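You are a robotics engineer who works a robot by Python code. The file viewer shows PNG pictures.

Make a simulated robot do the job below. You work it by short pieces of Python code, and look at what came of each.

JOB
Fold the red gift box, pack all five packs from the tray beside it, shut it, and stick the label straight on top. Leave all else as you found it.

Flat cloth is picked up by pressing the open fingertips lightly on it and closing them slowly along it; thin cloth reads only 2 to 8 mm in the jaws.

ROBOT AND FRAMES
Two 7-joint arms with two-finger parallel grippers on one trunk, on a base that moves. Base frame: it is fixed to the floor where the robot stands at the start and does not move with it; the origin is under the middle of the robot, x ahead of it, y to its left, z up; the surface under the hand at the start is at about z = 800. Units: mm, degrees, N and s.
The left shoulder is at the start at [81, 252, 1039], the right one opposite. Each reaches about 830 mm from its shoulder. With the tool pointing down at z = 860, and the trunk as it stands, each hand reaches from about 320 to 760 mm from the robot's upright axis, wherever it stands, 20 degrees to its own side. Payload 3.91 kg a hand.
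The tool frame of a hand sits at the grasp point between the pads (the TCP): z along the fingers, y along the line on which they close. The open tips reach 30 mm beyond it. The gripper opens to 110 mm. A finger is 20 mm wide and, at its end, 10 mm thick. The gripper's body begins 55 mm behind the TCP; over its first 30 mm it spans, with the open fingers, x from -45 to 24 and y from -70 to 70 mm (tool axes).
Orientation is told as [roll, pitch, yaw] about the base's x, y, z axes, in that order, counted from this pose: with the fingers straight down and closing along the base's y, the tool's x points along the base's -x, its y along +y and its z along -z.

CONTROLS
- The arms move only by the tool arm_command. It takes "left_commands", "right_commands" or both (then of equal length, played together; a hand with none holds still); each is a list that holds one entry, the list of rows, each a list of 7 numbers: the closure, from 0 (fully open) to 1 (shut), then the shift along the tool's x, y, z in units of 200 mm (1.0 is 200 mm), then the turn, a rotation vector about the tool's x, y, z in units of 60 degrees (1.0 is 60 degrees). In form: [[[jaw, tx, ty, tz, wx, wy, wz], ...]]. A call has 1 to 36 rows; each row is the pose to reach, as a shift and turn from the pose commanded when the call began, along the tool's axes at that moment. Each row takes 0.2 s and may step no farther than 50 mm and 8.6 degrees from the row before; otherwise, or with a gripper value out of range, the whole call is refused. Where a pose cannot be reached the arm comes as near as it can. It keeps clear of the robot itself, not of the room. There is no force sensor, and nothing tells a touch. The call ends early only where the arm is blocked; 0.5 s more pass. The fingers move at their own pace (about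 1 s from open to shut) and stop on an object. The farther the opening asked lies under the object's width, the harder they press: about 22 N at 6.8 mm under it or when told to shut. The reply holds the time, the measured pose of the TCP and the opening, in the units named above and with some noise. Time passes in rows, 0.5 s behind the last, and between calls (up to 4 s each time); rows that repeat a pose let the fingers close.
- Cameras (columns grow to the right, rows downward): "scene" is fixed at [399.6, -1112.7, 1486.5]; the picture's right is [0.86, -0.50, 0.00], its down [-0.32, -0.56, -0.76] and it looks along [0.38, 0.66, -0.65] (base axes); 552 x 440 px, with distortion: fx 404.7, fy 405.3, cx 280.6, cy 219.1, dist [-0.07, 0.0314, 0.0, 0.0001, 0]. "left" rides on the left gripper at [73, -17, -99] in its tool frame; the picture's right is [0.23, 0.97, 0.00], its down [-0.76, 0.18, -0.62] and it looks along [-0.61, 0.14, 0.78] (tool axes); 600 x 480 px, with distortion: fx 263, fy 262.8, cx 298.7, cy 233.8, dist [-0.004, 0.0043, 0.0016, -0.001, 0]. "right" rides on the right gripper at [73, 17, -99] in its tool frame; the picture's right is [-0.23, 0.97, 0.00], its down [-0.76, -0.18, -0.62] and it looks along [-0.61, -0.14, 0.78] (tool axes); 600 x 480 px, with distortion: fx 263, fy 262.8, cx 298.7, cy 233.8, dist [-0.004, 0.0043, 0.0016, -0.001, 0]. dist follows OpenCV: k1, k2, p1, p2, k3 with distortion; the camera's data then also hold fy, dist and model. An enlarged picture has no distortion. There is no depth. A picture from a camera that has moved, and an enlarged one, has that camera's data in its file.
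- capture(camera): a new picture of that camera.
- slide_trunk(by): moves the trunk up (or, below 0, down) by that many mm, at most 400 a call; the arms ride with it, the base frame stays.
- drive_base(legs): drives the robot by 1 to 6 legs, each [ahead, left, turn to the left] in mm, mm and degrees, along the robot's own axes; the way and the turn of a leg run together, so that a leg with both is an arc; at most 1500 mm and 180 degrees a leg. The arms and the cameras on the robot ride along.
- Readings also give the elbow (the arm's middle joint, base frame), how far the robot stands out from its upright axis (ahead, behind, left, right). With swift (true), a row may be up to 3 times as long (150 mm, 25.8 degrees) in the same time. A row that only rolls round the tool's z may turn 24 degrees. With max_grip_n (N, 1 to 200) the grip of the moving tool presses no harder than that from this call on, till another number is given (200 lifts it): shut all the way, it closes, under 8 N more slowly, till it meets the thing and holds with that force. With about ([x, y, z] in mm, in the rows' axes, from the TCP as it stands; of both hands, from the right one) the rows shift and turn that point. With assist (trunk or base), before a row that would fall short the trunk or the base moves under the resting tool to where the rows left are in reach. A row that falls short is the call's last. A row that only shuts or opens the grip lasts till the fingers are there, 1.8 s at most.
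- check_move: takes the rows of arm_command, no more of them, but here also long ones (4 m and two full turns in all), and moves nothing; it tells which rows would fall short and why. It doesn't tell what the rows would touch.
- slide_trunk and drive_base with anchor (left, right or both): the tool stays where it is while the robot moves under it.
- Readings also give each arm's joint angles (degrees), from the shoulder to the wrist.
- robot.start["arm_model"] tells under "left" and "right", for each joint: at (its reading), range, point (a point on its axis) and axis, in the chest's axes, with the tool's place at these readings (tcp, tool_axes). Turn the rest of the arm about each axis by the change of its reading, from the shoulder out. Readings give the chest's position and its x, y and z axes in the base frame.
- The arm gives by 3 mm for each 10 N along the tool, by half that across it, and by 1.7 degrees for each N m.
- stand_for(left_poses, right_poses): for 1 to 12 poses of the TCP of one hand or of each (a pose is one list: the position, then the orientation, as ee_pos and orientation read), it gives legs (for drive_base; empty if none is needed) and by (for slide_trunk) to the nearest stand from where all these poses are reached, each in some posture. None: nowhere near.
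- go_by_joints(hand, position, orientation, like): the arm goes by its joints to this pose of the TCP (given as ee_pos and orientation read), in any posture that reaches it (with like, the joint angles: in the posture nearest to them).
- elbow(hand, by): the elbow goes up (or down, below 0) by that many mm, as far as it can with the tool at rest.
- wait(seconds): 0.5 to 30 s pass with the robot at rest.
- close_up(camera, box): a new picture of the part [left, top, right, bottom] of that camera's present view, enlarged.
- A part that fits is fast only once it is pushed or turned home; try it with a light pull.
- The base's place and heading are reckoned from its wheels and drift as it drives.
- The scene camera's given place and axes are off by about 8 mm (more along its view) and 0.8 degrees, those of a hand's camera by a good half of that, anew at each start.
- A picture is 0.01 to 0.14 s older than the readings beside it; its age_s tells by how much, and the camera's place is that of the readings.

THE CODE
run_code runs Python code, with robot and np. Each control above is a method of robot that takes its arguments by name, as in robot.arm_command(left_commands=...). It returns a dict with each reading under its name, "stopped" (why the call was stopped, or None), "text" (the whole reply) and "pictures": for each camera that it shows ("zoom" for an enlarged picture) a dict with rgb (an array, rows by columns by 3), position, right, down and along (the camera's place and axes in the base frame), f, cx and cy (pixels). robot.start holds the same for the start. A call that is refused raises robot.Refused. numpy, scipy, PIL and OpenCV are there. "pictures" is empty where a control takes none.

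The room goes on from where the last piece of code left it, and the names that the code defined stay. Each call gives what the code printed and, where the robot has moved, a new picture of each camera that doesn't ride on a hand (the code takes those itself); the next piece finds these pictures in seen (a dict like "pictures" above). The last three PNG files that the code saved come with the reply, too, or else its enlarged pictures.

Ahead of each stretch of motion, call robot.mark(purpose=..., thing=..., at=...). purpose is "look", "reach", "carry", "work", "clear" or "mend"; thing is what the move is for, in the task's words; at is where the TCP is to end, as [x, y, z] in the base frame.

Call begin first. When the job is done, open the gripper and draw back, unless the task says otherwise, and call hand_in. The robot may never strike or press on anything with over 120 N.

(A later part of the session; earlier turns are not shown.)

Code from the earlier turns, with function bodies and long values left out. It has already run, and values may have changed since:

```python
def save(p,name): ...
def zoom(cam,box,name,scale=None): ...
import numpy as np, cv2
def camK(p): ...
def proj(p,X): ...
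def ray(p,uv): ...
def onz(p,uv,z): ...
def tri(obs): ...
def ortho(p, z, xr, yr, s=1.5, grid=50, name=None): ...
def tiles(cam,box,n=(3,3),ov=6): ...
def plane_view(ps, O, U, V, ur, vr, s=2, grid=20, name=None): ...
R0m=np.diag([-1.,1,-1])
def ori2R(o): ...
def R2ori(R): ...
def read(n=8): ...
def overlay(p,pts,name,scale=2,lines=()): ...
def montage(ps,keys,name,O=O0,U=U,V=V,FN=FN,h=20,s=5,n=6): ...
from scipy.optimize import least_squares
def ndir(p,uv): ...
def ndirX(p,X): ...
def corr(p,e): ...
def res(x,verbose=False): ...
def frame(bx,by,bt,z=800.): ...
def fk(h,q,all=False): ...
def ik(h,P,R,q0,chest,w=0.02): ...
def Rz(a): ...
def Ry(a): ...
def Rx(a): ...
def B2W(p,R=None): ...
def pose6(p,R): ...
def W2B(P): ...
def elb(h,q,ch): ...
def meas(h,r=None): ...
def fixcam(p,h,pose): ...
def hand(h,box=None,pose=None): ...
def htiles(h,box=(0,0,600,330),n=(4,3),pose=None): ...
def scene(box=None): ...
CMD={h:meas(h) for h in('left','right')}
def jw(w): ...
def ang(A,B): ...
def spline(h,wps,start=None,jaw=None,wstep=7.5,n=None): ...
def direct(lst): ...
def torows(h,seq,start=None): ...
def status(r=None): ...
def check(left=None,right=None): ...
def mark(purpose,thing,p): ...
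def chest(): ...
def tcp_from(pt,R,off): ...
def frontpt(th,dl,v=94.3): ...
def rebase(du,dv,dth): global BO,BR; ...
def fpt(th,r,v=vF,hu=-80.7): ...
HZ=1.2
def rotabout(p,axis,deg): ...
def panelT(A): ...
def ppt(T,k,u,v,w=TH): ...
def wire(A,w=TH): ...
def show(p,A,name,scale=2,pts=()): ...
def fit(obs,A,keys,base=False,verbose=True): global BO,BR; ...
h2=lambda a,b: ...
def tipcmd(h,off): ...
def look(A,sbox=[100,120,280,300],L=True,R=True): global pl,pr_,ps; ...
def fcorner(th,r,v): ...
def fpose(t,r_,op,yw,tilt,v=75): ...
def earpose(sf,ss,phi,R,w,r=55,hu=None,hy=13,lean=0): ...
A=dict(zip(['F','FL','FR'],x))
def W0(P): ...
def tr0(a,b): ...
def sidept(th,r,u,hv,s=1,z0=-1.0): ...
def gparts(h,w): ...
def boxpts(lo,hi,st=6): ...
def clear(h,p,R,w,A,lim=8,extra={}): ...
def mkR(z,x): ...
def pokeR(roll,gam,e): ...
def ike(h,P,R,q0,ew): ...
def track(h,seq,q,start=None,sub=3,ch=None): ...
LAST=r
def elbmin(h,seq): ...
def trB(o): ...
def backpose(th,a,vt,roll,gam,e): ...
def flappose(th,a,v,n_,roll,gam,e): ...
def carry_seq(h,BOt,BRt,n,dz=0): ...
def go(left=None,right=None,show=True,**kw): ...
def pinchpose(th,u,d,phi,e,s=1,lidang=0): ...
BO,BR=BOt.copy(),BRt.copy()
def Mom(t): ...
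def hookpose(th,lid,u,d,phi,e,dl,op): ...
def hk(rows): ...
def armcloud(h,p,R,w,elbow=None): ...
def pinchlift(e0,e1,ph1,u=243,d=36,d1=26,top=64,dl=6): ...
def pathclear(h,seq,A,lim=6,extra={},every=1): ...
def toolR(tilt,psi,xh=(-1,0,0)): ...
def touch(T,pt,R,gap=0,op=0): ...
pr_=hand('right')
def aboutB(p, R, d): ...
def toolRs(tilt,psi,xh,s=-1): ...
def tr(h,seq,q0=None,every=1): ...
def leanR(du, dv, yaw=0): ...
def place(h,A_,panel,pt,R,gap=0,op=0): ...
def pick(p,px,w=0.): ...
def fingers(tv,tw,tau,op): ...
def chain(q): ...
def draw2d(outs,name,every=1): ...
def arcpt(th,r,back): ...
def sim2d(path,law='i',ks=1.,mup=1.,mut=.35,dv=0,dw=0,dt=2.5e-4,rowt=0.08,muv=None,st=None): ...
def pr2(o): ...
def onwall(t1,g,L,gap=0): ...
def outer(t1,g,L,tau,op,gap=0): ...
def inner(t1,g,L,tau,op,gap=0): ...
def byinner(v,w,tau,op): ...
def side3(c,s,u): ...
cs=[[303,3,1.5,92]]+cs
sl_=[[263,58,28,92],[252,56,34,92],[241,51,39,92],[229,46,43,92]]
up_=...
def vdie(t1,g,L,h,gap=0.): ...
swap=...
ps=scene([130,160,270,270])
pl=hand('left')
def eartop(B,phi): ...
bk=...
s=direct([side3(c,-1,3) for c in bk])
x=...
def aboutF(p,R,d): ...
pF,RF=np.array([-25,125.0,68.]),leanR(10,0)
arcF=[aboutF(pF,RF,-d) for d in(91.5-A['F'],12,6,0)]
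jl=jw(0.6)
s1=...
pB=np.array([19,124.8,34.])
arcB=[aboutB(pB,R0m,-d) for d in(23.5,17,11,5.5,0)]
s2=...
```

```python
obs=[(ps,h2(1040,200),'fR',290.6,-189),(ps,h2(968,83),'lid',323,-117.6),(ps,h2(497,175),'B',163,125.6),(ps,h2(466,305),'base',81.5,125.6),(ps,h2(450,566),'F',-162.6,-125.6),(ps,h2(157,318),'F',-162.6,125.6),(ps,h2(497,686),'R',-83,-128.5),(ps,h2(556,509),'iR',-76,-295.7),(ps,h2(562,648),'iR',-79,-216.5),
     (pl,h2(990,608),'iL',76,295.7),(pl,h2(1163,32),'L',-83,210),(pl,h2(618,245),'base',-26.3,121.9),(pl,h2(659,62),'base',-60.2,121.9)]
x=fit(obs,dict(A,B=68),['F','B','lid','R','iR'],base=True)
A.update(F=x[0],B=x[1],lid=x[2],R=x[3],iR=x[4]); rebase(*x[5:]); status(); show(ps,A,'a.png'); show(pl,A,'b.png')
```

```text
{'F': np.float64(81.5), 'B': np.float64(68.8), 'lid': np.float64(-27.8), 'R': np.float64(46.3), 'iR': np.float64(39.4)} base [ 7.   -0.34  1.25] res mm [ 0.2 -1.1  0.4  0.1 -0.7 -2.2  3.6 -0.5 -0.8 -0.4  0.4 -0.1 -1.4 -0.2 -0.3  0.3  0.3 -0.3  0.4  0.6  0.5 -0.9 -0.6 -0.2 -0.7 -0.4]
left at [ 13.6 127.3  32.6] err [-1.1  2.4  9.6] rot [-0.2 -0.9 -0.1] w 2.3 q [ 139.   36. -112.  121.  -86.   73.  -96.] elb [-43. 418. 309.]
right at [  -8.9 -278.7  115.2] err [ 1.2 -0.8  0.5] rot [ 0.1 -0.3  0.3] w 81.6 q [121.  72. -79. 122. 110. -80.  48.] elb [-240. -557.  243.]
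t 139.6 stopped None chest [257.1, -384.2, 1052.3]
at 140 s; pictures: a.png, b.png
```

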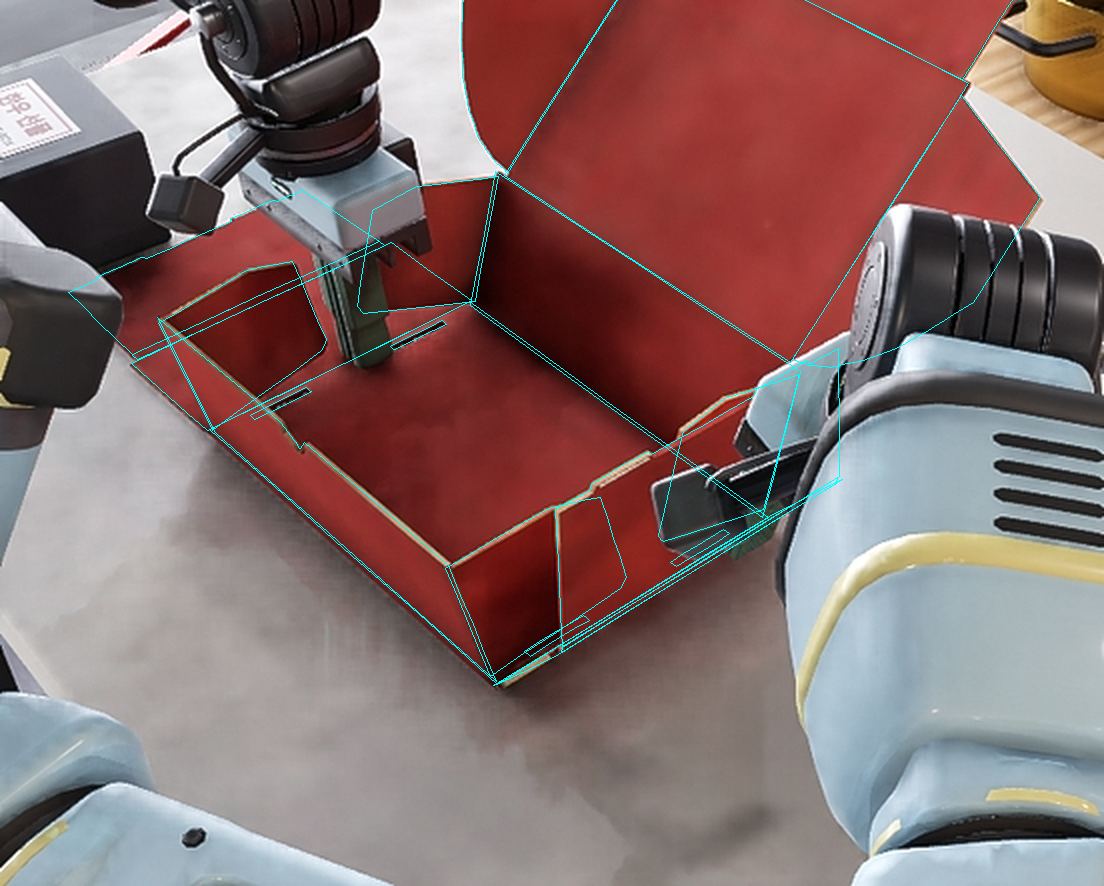

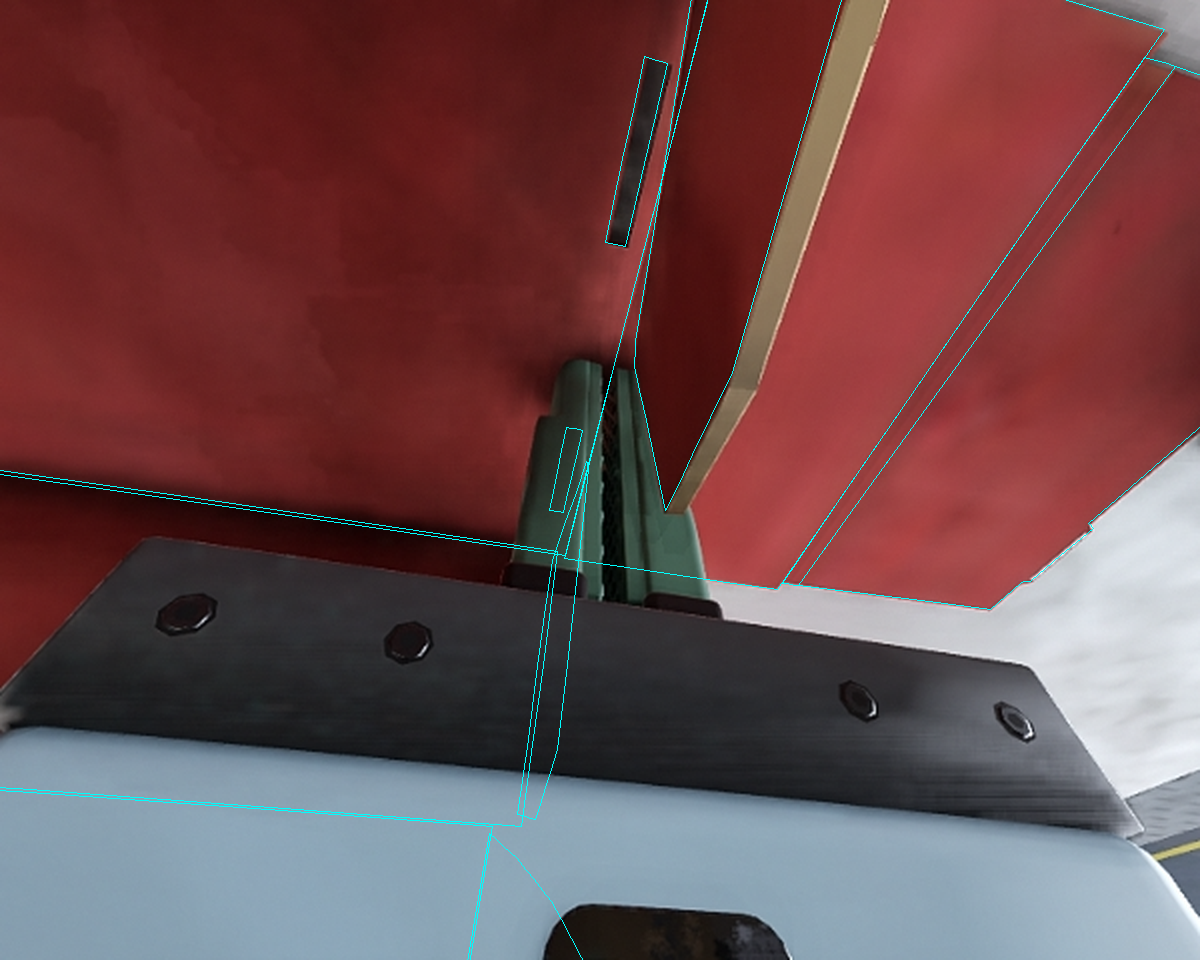

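```python
pB=np.array([19,125.3,34.])
s=direct([(W2B(CMD['left'][0])+[0,0,13],BR.T@CMD['left'][1],jw(12))])
s+=spline('left',[aboutB(pB+[0,3,0],R0m,-d)+(jw(o),16) for d,o in[(15,26),(30,30),(44,30)]],start=s[-1][:2],jaw=jw(12))
elbmin('left',s); mark('mend','red gift box',W2B(s[-1][0]))
r=go(left=s)
A.update(B=45,BL=84)
look(A,sbox=[110,110,350,300],L=True,R=False)
```

```text
elbow min w 269.0 end [-10. 354. 269.] q min [ 130.   24. -111.   77.  -84.   73. -126.] max [ 140.   35. -107.  121.  -45.  104.  -97.]
["left joints allow a turn about the tool's z of: [50.0, -320.0]"]
left at [ 59.3 131.2  70.5] err [-0.   2.9  2.3] rot [-0.1 -0.1 -0.4] w 29.3 q [ 129.   24. -106.   77.  -47.  105. -125.] elb [-12. 357. 265.]
right at [  -6.6 -278.6  113.8] err [ 3.4 -0.7 -0.9] rot [ 0.1 -0.3  0.3] w 81.6 q [121.  72. -79. 122. 110. -80.  48.] elb [-240. -556.  243.]
t 141.5 stopped None chest [257.4, -383.7, 1053.6]
at 141 s; pictures: scene, a.png, b.png
```

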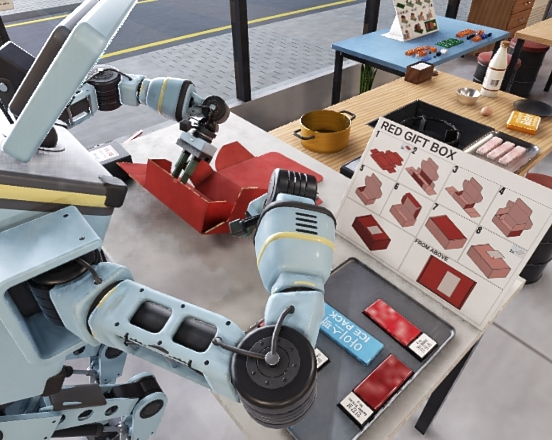

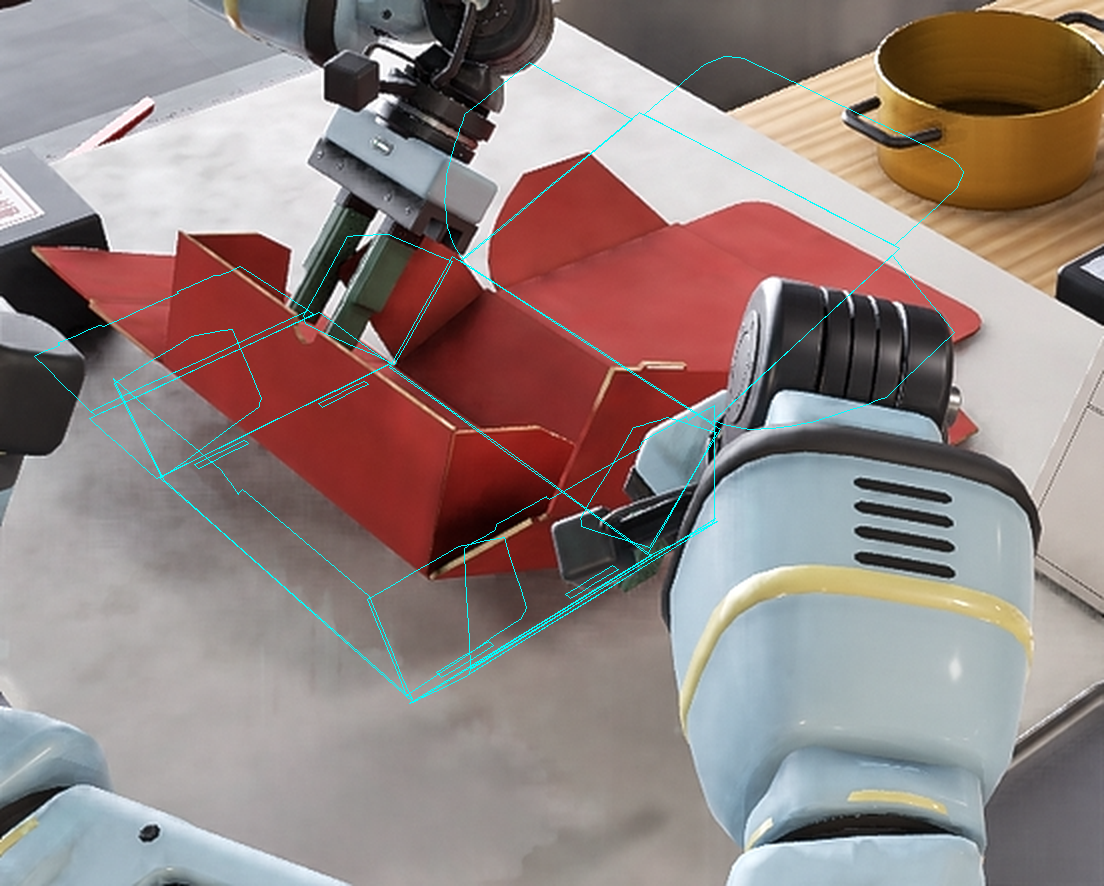

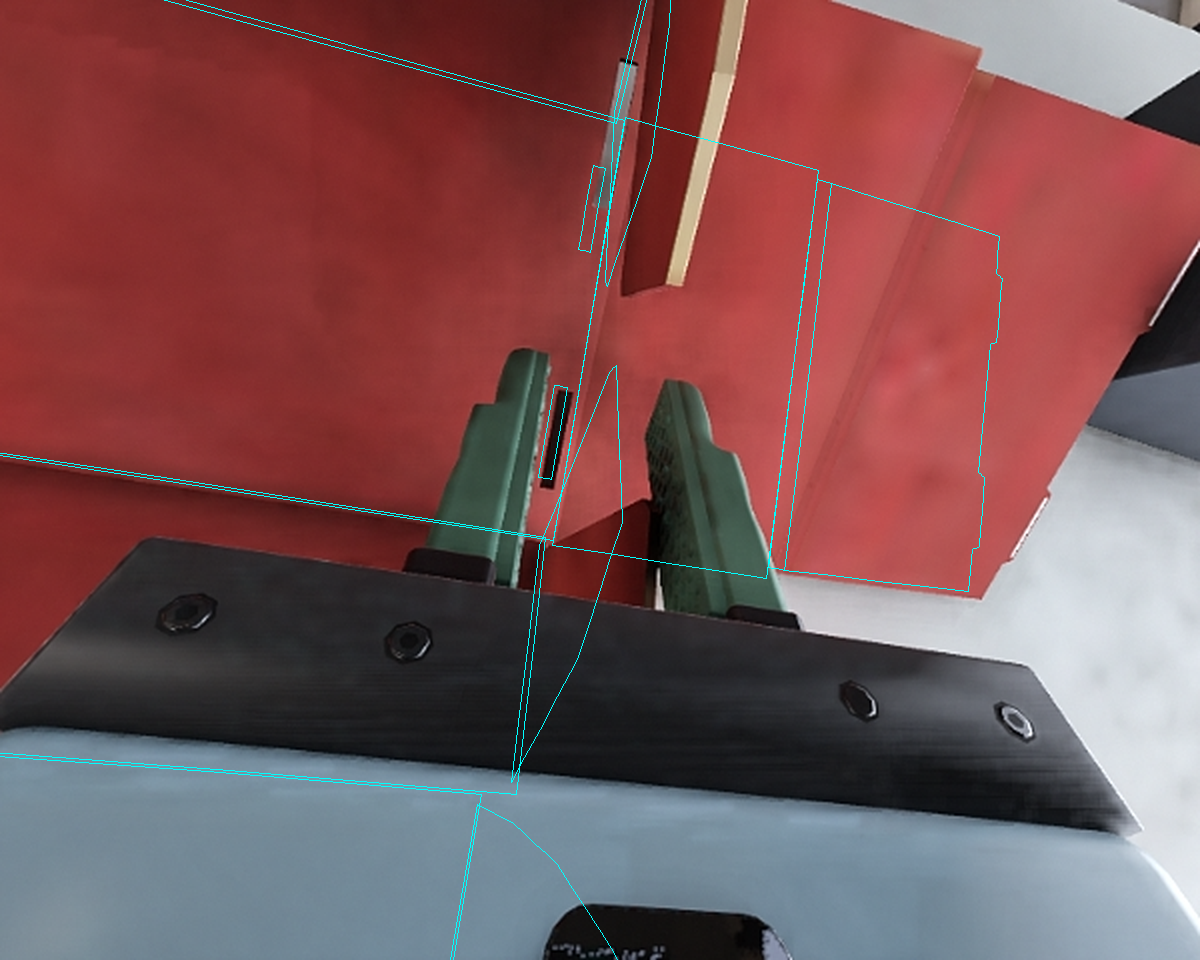

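```python
def fit_tip(obs,A_,keys,x0=(0,0,0,28)):
    global BO,BR
    BOs,BRs=BO.copy(),BR.copy()
    def f(x):
        global BO,BR
        A2=dict(A_); A2.update(zip(keys,x)); e=x[len(keys):]; O=BOs+BRs@np.array([e[0],e[1],0]); Rb=BRs@Rz(e[2]); Q=Ry(e[3]); c=np.array([81.5,0,0.])
        BO=O+Rb@(c-Q@c); BR=Rb@Q; T=panelT(A2); r=[]
        for o in obs:
            X=ppt(T,*o[2:]); r+=list((proj(o[0],X)[0]-o[1])/o[0]['f']*np.linalg.norm(X-o[0]['position']))
        return np.array(r)
    s=least_squares(f,[A_.get(k,0.) for k in keys]+list(x0)); e=f(s.x); fr=(BO.copy(),BR.copy()); BO,BR=BOs,BRs
    print(dict(zip(keys,s.x.round(1))),'base',s.x[len(keys):].round(2),'res',e.round(1)); return s.x,fr
obs=[(ps,h2(457,432),'F',-162.6,-125.6),(ps,h2(180,234),'F',-162.6,125.6),(ps,h2(432,577),'base',-81.5,-126),(ps,h2(490,290),'B',163,125.6),(ps,h2(588,153),'fL',290.6,189),(ps,h2(977,431),'fR',290.6,-189),(ps,h2(673,226),'lid',323,117.6),(ps,h2(610,368),'iR',-76,-295.7),
     (pl,h2(982,598),'iL',76,295.7),(pl,h2(982,48),'L',-83,210),(pl,h2(547,488),'base',60.2,121.9),(pl,h2(564,390),'base',26.3,121.9),(pl,h2(628,60),'base',-60.2,121.9),(pl,h2(650,498),'BL',85,198)]
x,fr=fit_tip(obs,dict(A,B=53,BL=78),['F','B','lid','BL','iR'])
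keep=(BO.copy(),BR.copy()); BO,BR=fr; At=dict(A,F=x[0],B=x[1],lid=x[2],BL=x[3],iR=x[4]); show(ps,At,'a.png'); show(pl,At,'b.png'); BO,BR=keep
```

```text
{'F': np.float64(82.9), 'B': np.float64(43.1), 'lid': np.float64(-21.5), 'BL': np.float64(74.9), 'iR': np.float64(37.5)} base [ 0.91  0.13  0.51 27.65] res [-0.7 -2.1  0.3 -1.7 -2.7 -2.5 -3.7 -0.3 -0.4  1.1 -0.8 -0.6  1.3 -0.4 -0.   0.  -3.4 -2.4 -3.2  1.6 -0.  -0.4  0.4  0.2 -0.3  1.4 -0.3  1.3]
at 141 s; pictures: a.png, b.png
```

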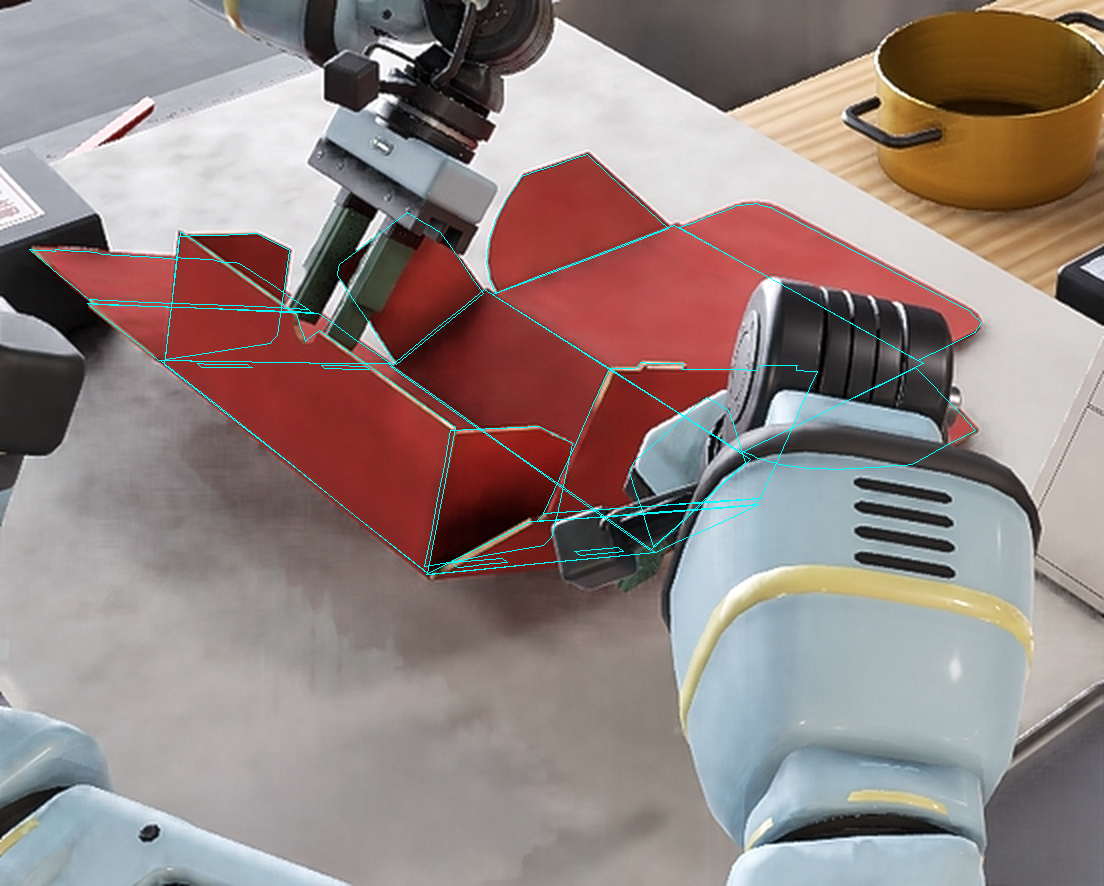

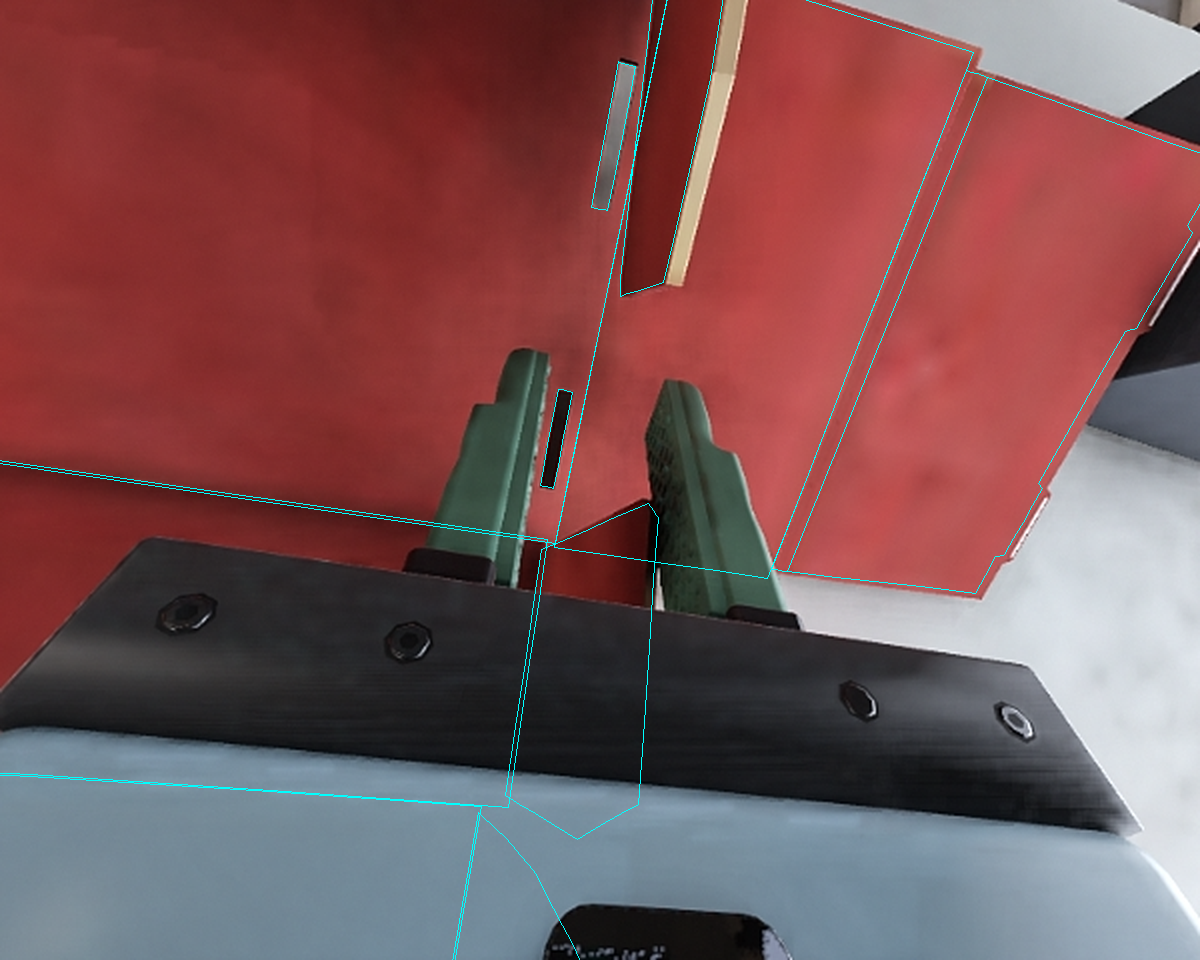

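```python
rebase(*x[5:8]); A.update(F=82.9,lid=-27.5,iR=38)
Babs=x[1]-x[8]
for pe,ut,Bend in[(-18,46,86.5),(-16,44,85),(-20,48,88)]:
    RE=Ry(pe)@R0m; pE=tcp_from((ut,125.0,3.4+10*np.sin(np.radians(-pe))),RE,(0,0,30)); d=Bend-Babs
    pS,RS=aboutB(pE,RE,-d)
    s1=spline('left',[(pS+[0,5,0],RS,jw(30),14)]); s2=spline('left',[aboutB(pE,RE,-d*(1-f))+(1.,15) for f in np.linspace(.2,1,5)],start=s1[-1][:2],jaw=1.)
    print(pe,'start pitch',round(d+pe,1),pS.round(0),pE.round(0),clear('left',pE,RE,3,dict(A,B=Bend,BL=90),12)); elbmin('left',s1+s2)
```

```text
-18 start pitch 53.0 [ 99. 125.  55.] [ 37. 125.  35.] {'tip/table': 3.4, 'tip/base': 1.1, 'tip/BL': 0.0, 'tip/L': 1.1, 'fing/BL': 0.0, 'clamp/BL': 0.0, 'body/FL': 10.4, 'body/BL': 10.2, 'cam/F': 10.4, 'cam/FL': 2.1}
elbow min w 236.0 end [-41. 410. 333.] q min [ 124.   15. -118.   54. -105.   69. -135.] max [ 144.   34. -106.  128.  -44.  115.  -81.]
-16 start pitch 53.5 [ 97. 125.  56.] [ 36. 125.  35.] {'tip/table': 3.4, 'tip/base': 1.0, 'tip/BL': 0.0, 'tip/L': 1.1, 'fing/BL': 0.0, 'clamp/BL': 0.0, 'body/FL': 11.7, 'body/BL': 9.5, 'cam/FL': 6.1}
elbow min w 236.0 end [-42. 410. 333.] q min [ 124.   15. -118.   54. -102.   69. -135.] max [ 144.   34. -106.  127.  -43.  115.  -83.]
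-20 start pitch 52.5 [101. 125.  53.] [ 38. 125.  35.] {'tip/table': 3.4, 'tip/base': 1.0, 'tip/BL': -0.0, 'tip/L': 1.2, 'fing/BL': -0.0, 'clamp/BL': -0.0, 'body/FL': 9.2, 'body/BL': 10.8, 'cam/F': 8.3, 'cam/FL': -1.7}
elbow min w 235.0 end [-41. 409. 334.] q min [ 124.   15. -118.   53. -107.   69. -135.] max [ 144.   34. -106.  129.  -44.  115.  -79.]
at 141 s; pictures: none, as the robot has not moved
```

```python
pe,ut=-18,45
RE=Ry(pe)@R0m; pE=tcp_from((ut,125.0,3.4+10*np.sin(np.radians(-pe))),RE,(0,0,30))
for Bend in(86.5,84.5,83):
    pS,RS=aboutB(pE,RE,-(Bend-Babs))
    for ew in(236,280,320):
        q,ep,er=ike('left',*B2W(pS,RS),LAST['left_joint angles'],ew); print(Bend,ew,q.round(0),round(ep,1),round(er,1))
```

```text
86.5 236 [ 127.   13. -114.   53.  -39.  114. -137.] 0.0 0.0
86.5 280 [ 133.    9. -131.   53.  -26.  110. -145.] 0.0 0.0
86.5 320 [ 138.    4. -146.   53.  -14.  107. -152.] 0.0 0.0
84.5 236 [ 124.   16. -107.   57.  -45.  114. -133.] 0.0 0.0
84.5 280 [ 133.   12. -127.   57.  -30.  108. -142.] 0.0 0.0
84.5 320 [ 140.    5. -146.   57.  -14.  105. -152.] 0.0 0.0
83 236 [ 123.   17. -103.   59.  -47.  114. -131.] 0.0 0.0
83 280 [ 133.   13. -124.   59.  -33.  107. -140.] 0.0 0.0
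83 320 [ 141.    5. -146.   59.  -15.  102. -152.] 0.0 0.0
at 141 s; pictures: none, as the robot has not moved
```

```python
Bend=88.; pe,ut=-17,42
RE=Ry(pe)@R0m; pE=tcp_from((ut,125.3,3.4+10*np.sin(np.radians(-pe))),RE,(0,0,30))
T90=panelT(dict(B=Bend,BL=90))['BL']; T76=panelT(dict(B=Bend,BL=77))['BL']; M=T76@np.linalg.inv(T90)
pE=(M@np.r_[pE,1])[:3]+[0,-1,0]; RE=M[:3,:3]@RE; d=Bend-Babs
pS,RS=aboutB(pE,RE,-d); print(pS.round(1),pE.round(1),clear('left',pE,RE,3,dict(A,B=Bend,BL=77),12))
s1=spline('left',[(pS,RS,jw(30),14)])
# clearance against the tipped blank
keep=(BO.copy(),BR.copy()); BO,BR=fr; print(pathclear('left',s1,At,8)); BO,BR=keep
s1+=direct([(pS,RS,jw(10)),(pS,RS,1.),(pS,RS,1.)])
s2=spline('left',[aboutB(pE,RE,-d*(1-f))+(1.,15) for f in np.linspace(.125,1,8)],start=s1[-1][:2],jaw=1.)
s2+=direct([(pE-[0,0,6],RE,1.),(pE-[0,0,11],RE,1.)])
elbmin('left',s1+s2); rr=check(left=s1+s2)
```

```text
[ 99.6 135.4  56.2] [ 34.5 135.4  35. ] {'tip/table': 3.3, 'tip/base': 1.0, 'tip/BL': -0.7, 'tip/L': 1.0, 'fing/BL': -0.7, 'clamp/BL': -0.7, 'body/FL': 8.2, 'body/BL': 11.6, 'block/fL': 11.9, 'cam/F': 5.3, 'cam/FL': 4.7}
{'tip/BL': (2.0, 0), 'fing/BL': (-1.9, 0), 'clamp/BL': (-2.0, 0), 'body/BL': (-2.5, 0), 'block/BL': (0.6, 0)}
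elbow min w 225.0 end [-51. 434. 321.] q min [ 122.   16. -119.   52. -107.   64. -147.] max [ 144.   39. -104.  129.  -40.  115.  -96.]
every row is in reach
at 141 s; pictures: scene
```

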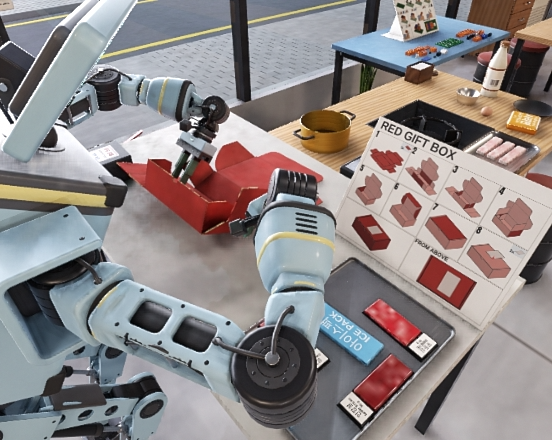

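```python
pc=W2B(CMD['left'][0]); Rc=BR.T@CMD['left'][1]
s1=spline('left',[(pc+[10,5,1],Rc,jw(34),14),(pS,RS,jw(30),14)])
s1+=direct([(pS,RS,jw(10)),(pS,RS,1.),(pS,RS,1.)])
mark('mend','red gift box',pE)
r=go(left=s1+s2)
A.update(B=87,BL=77)
look(A,sbox=[110,110,350,300],L=True,R=True)
```

```text
["left joints allow a turn about the tool's z of: [80.0, -280.0]"]
left at [ 33.6 137.8  34.3] err [-0.9  2.4 10.3] rot [ 0.2  0.2 -0.2] w 2.5 q [ 147.   38. -122.  129. -104.   62.  -96.] elb [-53. 430. 339.]
right at [ -11.2 -278.5  113.6] err [ 2.2 -0.6 -1.1] rot [ 0.1 -0.3  0.3] w 81.6 q [121.  72. -79. 122. 110. -80.  48.] elb [-246. -554.  243.]
t 146.1 stopped None chest [256.8, -385.1, 1053.8]
at 146 s; pictures: scene, a.png, b.png, c.png
```

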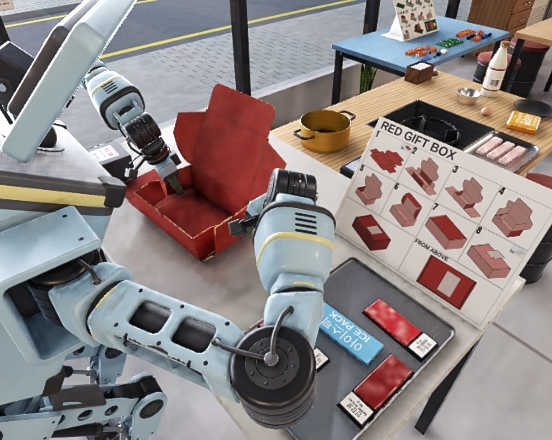

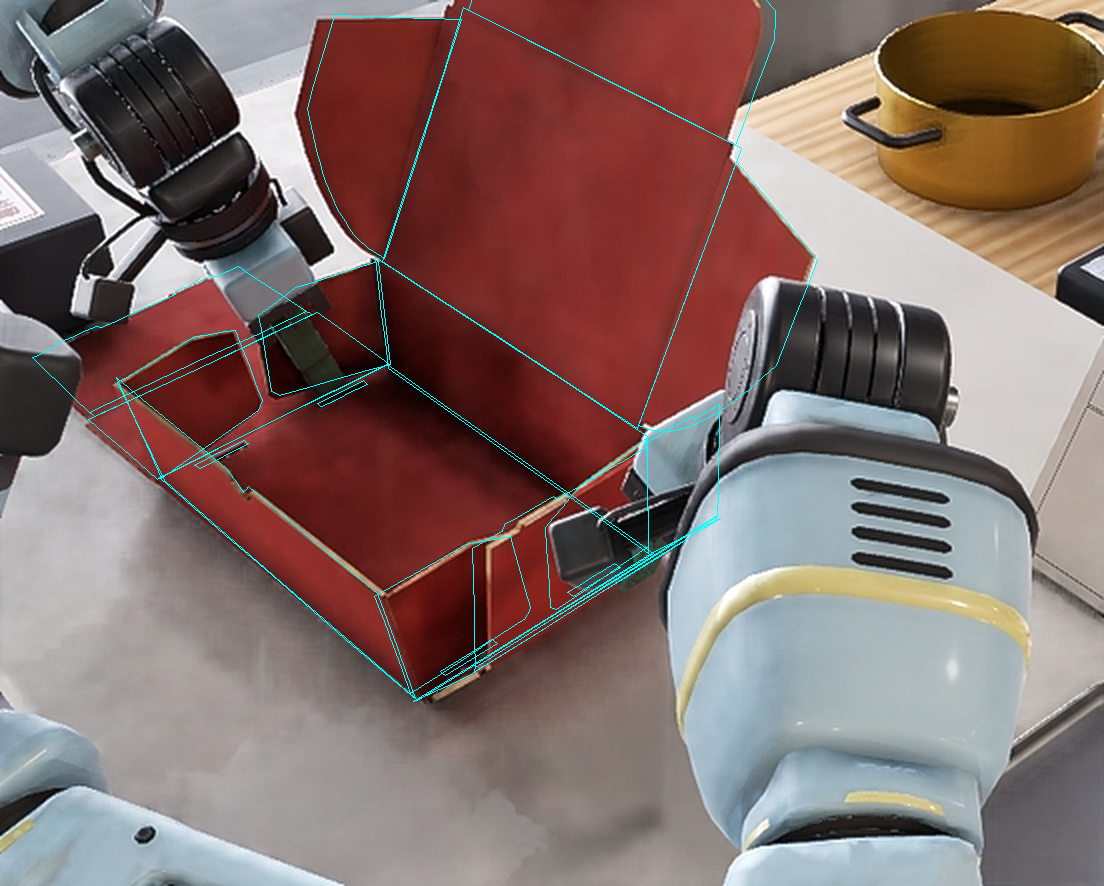

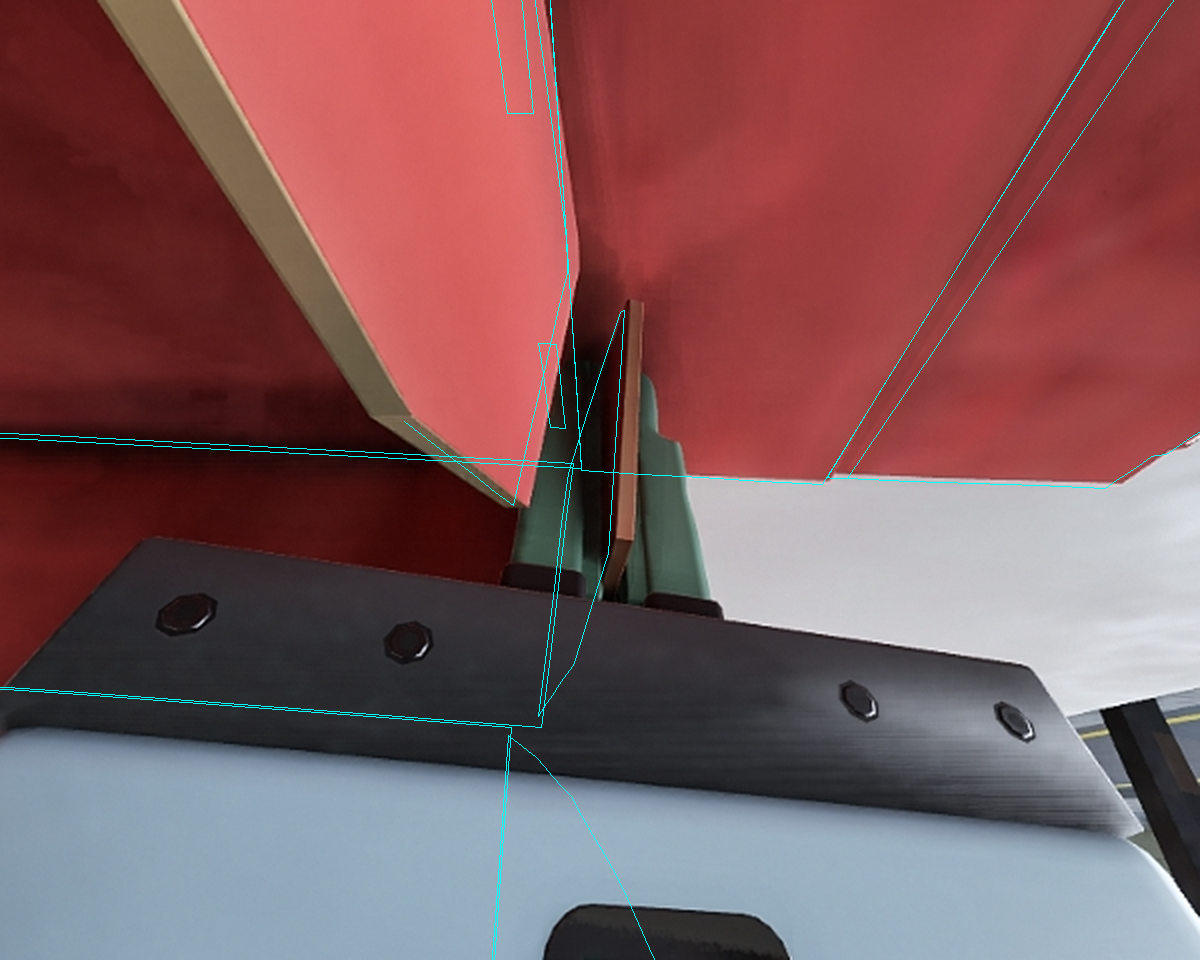

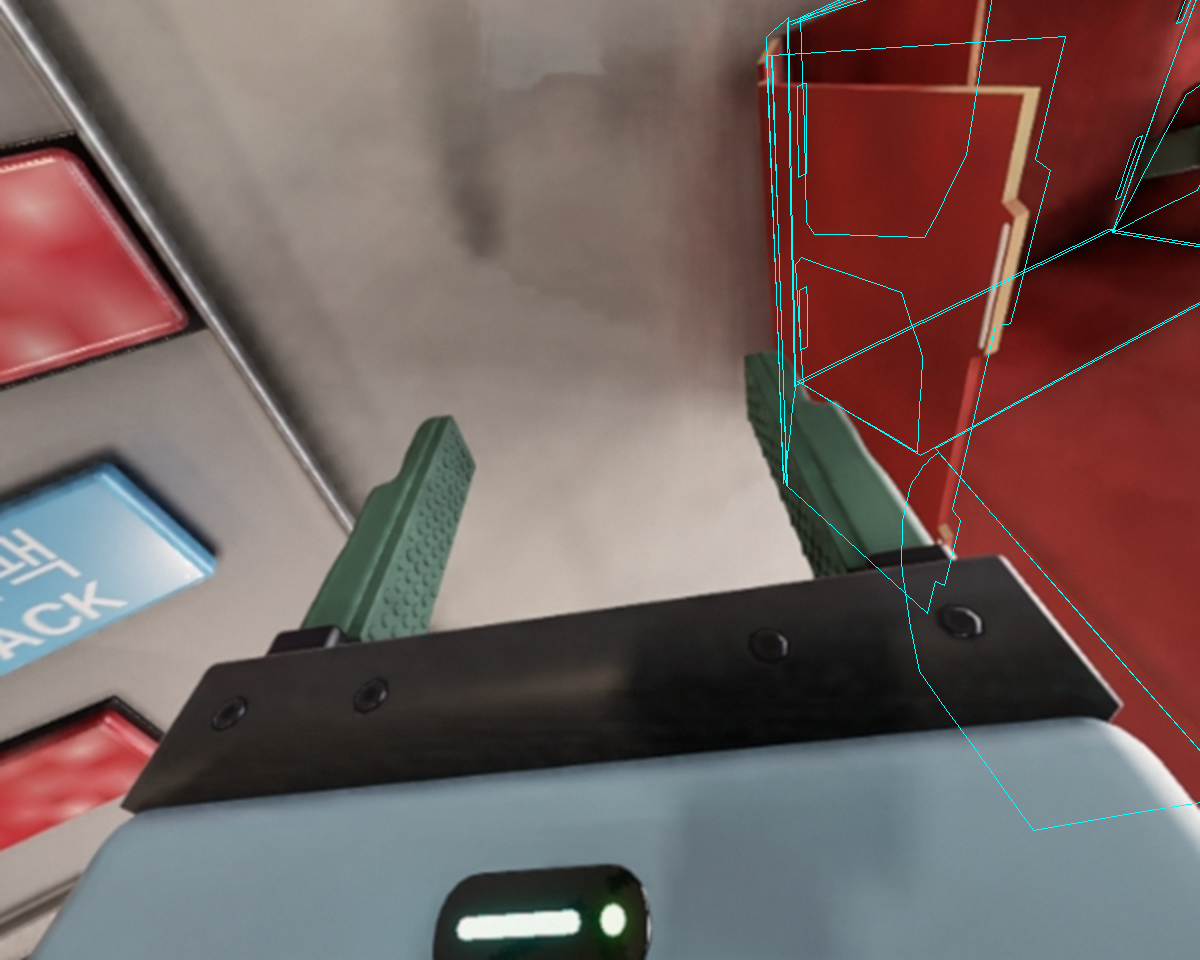

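```python
obs=[(ps,h2(386,597),'F',-162.6,-125.6),(ps,h2(118,380),'F',-162.6,125.6),(ps,h2(376,260),'B',163,125.6),(ps,h2(389,366),'base',81.5,125.6),(ps,h2(812,258),'fR',290.6,-189),(ps,h2(728,146),'lid',323,-117.6),(ps,h2(489,545),'iR',-76,-295.7),(ps,h2(489,668),'iR',-79,-216.5),(ps,h2(430,702),'R',-83,-128.5),(ps,h2(316,19),'fL',290.6,189),
     (pr_,h2(1030,92),'iR',-76,-295.7),(pr_,h2(762,82),'iR',-79,-216.5),(pl,h2(1123,482),'iL',76,295.7),(pl,h2(826,483),'L',83,210)]
x=fit(obs,A,['F','B','lid','R','iR','fL'],base=True)
A.update(F=x[0],B=x[1],lid=x[2],R=x[3],iR=x[4],fL=x[5]); rebase(*x[6:]); status(); show(pr_,A,'c.png')
def innerfar(t1,g,L,tau,op,gap=0):
    X=onwall(t1,g,L,gap); t=np.radians(tau); return list(X+(op+10)*np.array([np.cos(t),-np.sin(t)]))+[tau,op]
p2=[innerfar(*a) for a in[(44,40,56,24,82),(53,45,56,23,82),(63,51,56,21,82),(72,57,56,19,82),(80,63,56,17,82),(85,71,56,16,82)]]+[vdie(86.5,85,48,9,15),vdie(87,97,49,16,6),vdie(87,108,51,24,1.5)]
print(np.round(p2,1))
pre_=[swap[0]]+[[89.3,106.2,38,55],[89.3,106.2,35,17],inner(90.5,66,51,20,14),inner(90.5,69,51,14,47),inner(90.5,74,51,15,79)]+bk[1:]
for kw in [dict(mup=1.8,law='m'),dict(mup=1.8),dict(mup=1.8,law='m',mut=.2)]:
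    o=sim2d(cs+sl_+up_+pre_+p2,rowt=.045,**kw); o2=o[-len(p2)-1:]
    print([(int(a[0][0]),int(a[0][1]+a[0][2]),''.join(sorted({'OIP'[k[1]] for k in a[3]}))) for a in o2],round(max(a[2] for a in o2)))
draw2d(o2,'a.png')
```

```text
{'F': np.float64(82.2), 'B': np.float64(87.4), 'lid': np.float64(-23.6), 'R': np.float64(46.2), 'iR': np.float64(37.3), 'fL': np.float64(34.8)} base [ 1.54 -1.91  1.24] res mm [ 0.7 -1.5 -0.8  1.3 -2.  -1.  -0.4  0.7 -0.5 -1.9  0.6 -1.8  0.   1.2  0.4 -1.1 -2.7 -0.4  0.1  0.4  0.4 -0.4 -0.2  0.9 -2.8 -1.  -0.2 -1.3]
left at [ 35.  139.   34.3] err [-0.9  2.4 10.3] rot [ 0.2  0.2 -0.2] w 2.5 q [ 147.   38. -122.  129. -104.   62.  -96.] elb [-45. 433. 339.]
right at [ -18.7 -276.3  113.6] err [ 2.2 -0.7 -1.1] rot [ 0.1 -0.3  0.3] w 81.6 q [121.  72. -79. 122. 110. -80.  48.] elb [-259. -546.  243.]
t 146.1 stopped None chest [256.8, -385.1, 1053.8]
[[281.1  81.8  24.   82. ]
 [257.3  92.3  23.   82. ]
 [229.9  99.   21.   82. ]
 [205.2  99.4  19.   82. ]
 [184.2  95.3  17.   82. ]
 [170.1  86.5  16.   82. ]
 [149.1  72.6  19.2  70.9]
 [139.1  66.2  17.3  62.8]
 [134.2  58.5  16.1  58.3]]
[(54, 42, ''), (54, 42, ''), (54, 42, ''), (63, 49, ''), (72, 54, 'I'), (80, 60, 'I'), (85, 68, 'I'), (88, 80, 'I'), (88, 91, 'I'), (89, 102, 'I')] 4
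[(43, 21, ''), (49, 28, ''), (57, 33, 'I'), (67, 41, 'I'), (75, 49, 'I'), (82, 58, 'I'), (86, 67, 'I'), (88, 79, 'I'), (89, 91, 'I'), (90, 102, 'I')] 7
[(54, 42, ''), (54, 42, ''), (54, 42, ''), (63, 49, 'I'), (72, 55, 'I'), (80, 61, 'I'), (85, 68, 'I'), (88, 80, 'I'), (88, 91, 'I'), (89, 102, 'I')] 4
at 146 s; pictures: c.png, a.png
```

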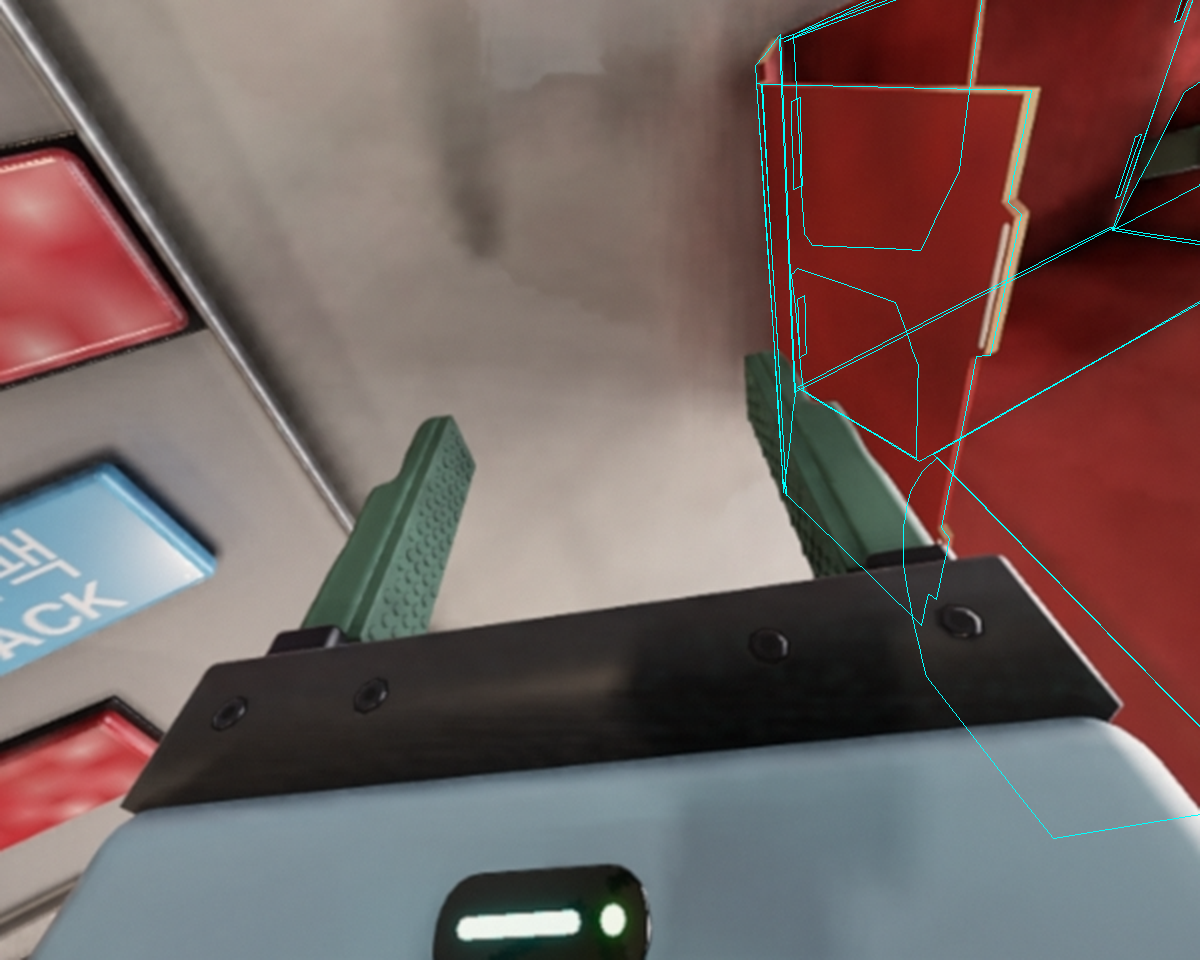

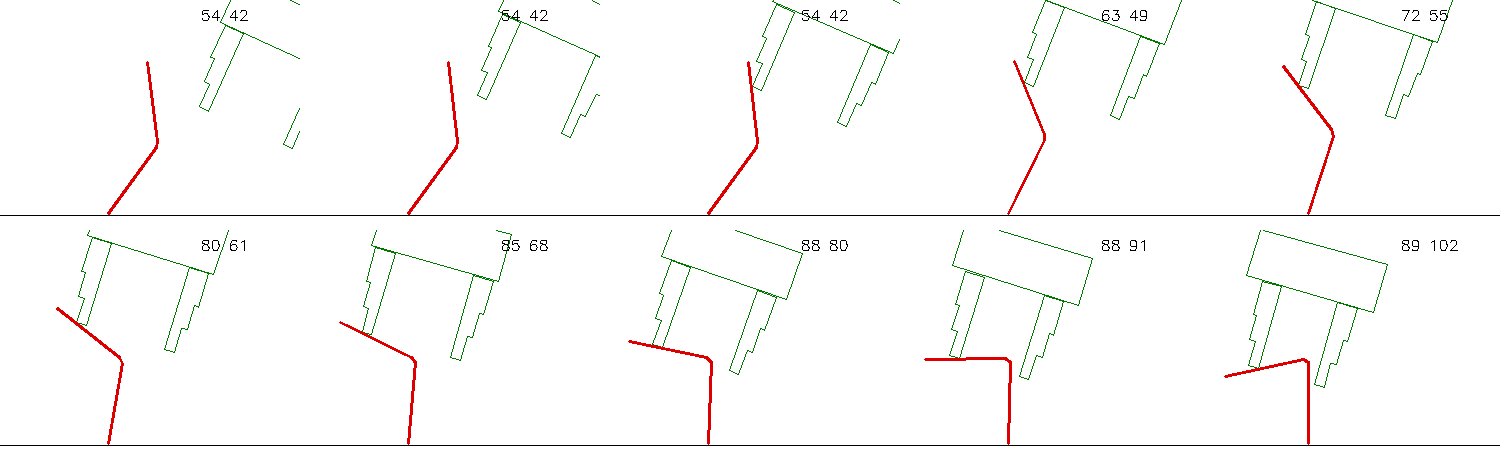

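```python
p2=[innerfar(*a) for a in[(44,40,56,24,82),(53,45,56,23,82),(62,51,56,21,82),(71,57,56,19,82),(78,63,56,17,82),(83,71,56,16,82)]]+[vdie(84.5,85,48,9,15)]
s=direct([side3(c,-1,u) for c,u in zip(p2,[4,13,13,13,13,13,13])]); elbmin('right',s)
mark('work','red gift box',W2B(s[-1][0]))
r=go(right=s)
A.update(R=86,iR=80)
look(A,sbox=[130,150,290,280],L=False,R=True)
```

```text
elbow min w 245.0 end [-129. -469.  248.] q min [122.  45. -82. 116. 102. -84.  47.] max [127.  66. -78. 118. 111. -78.  68.]
["right joints allow a turn about the tool's z of: [110.0, -240.0]"]
left at [ 35.  139.   34.3] err [-0.9  2.4 10.3] rot [ 0.1 -0.1 -0.3] w 2.5 q [ 146.   38. -122.  129. -105.   62.  -96.] elb [-46. 432. 341.]
right at [  13.  -131.9  110.9] err [-0.  -2.6 -1.7] rot [ 0.  -0.3  0.1] w 71.1 q [122.  46. -80. 118. 101. -78.  67.] elb [-132. -470.  243.]
t 148.1 stopped None chest [255.9, -384.5, 1057.3]
at 148 s; pictures: scene, a.png, c.png
```

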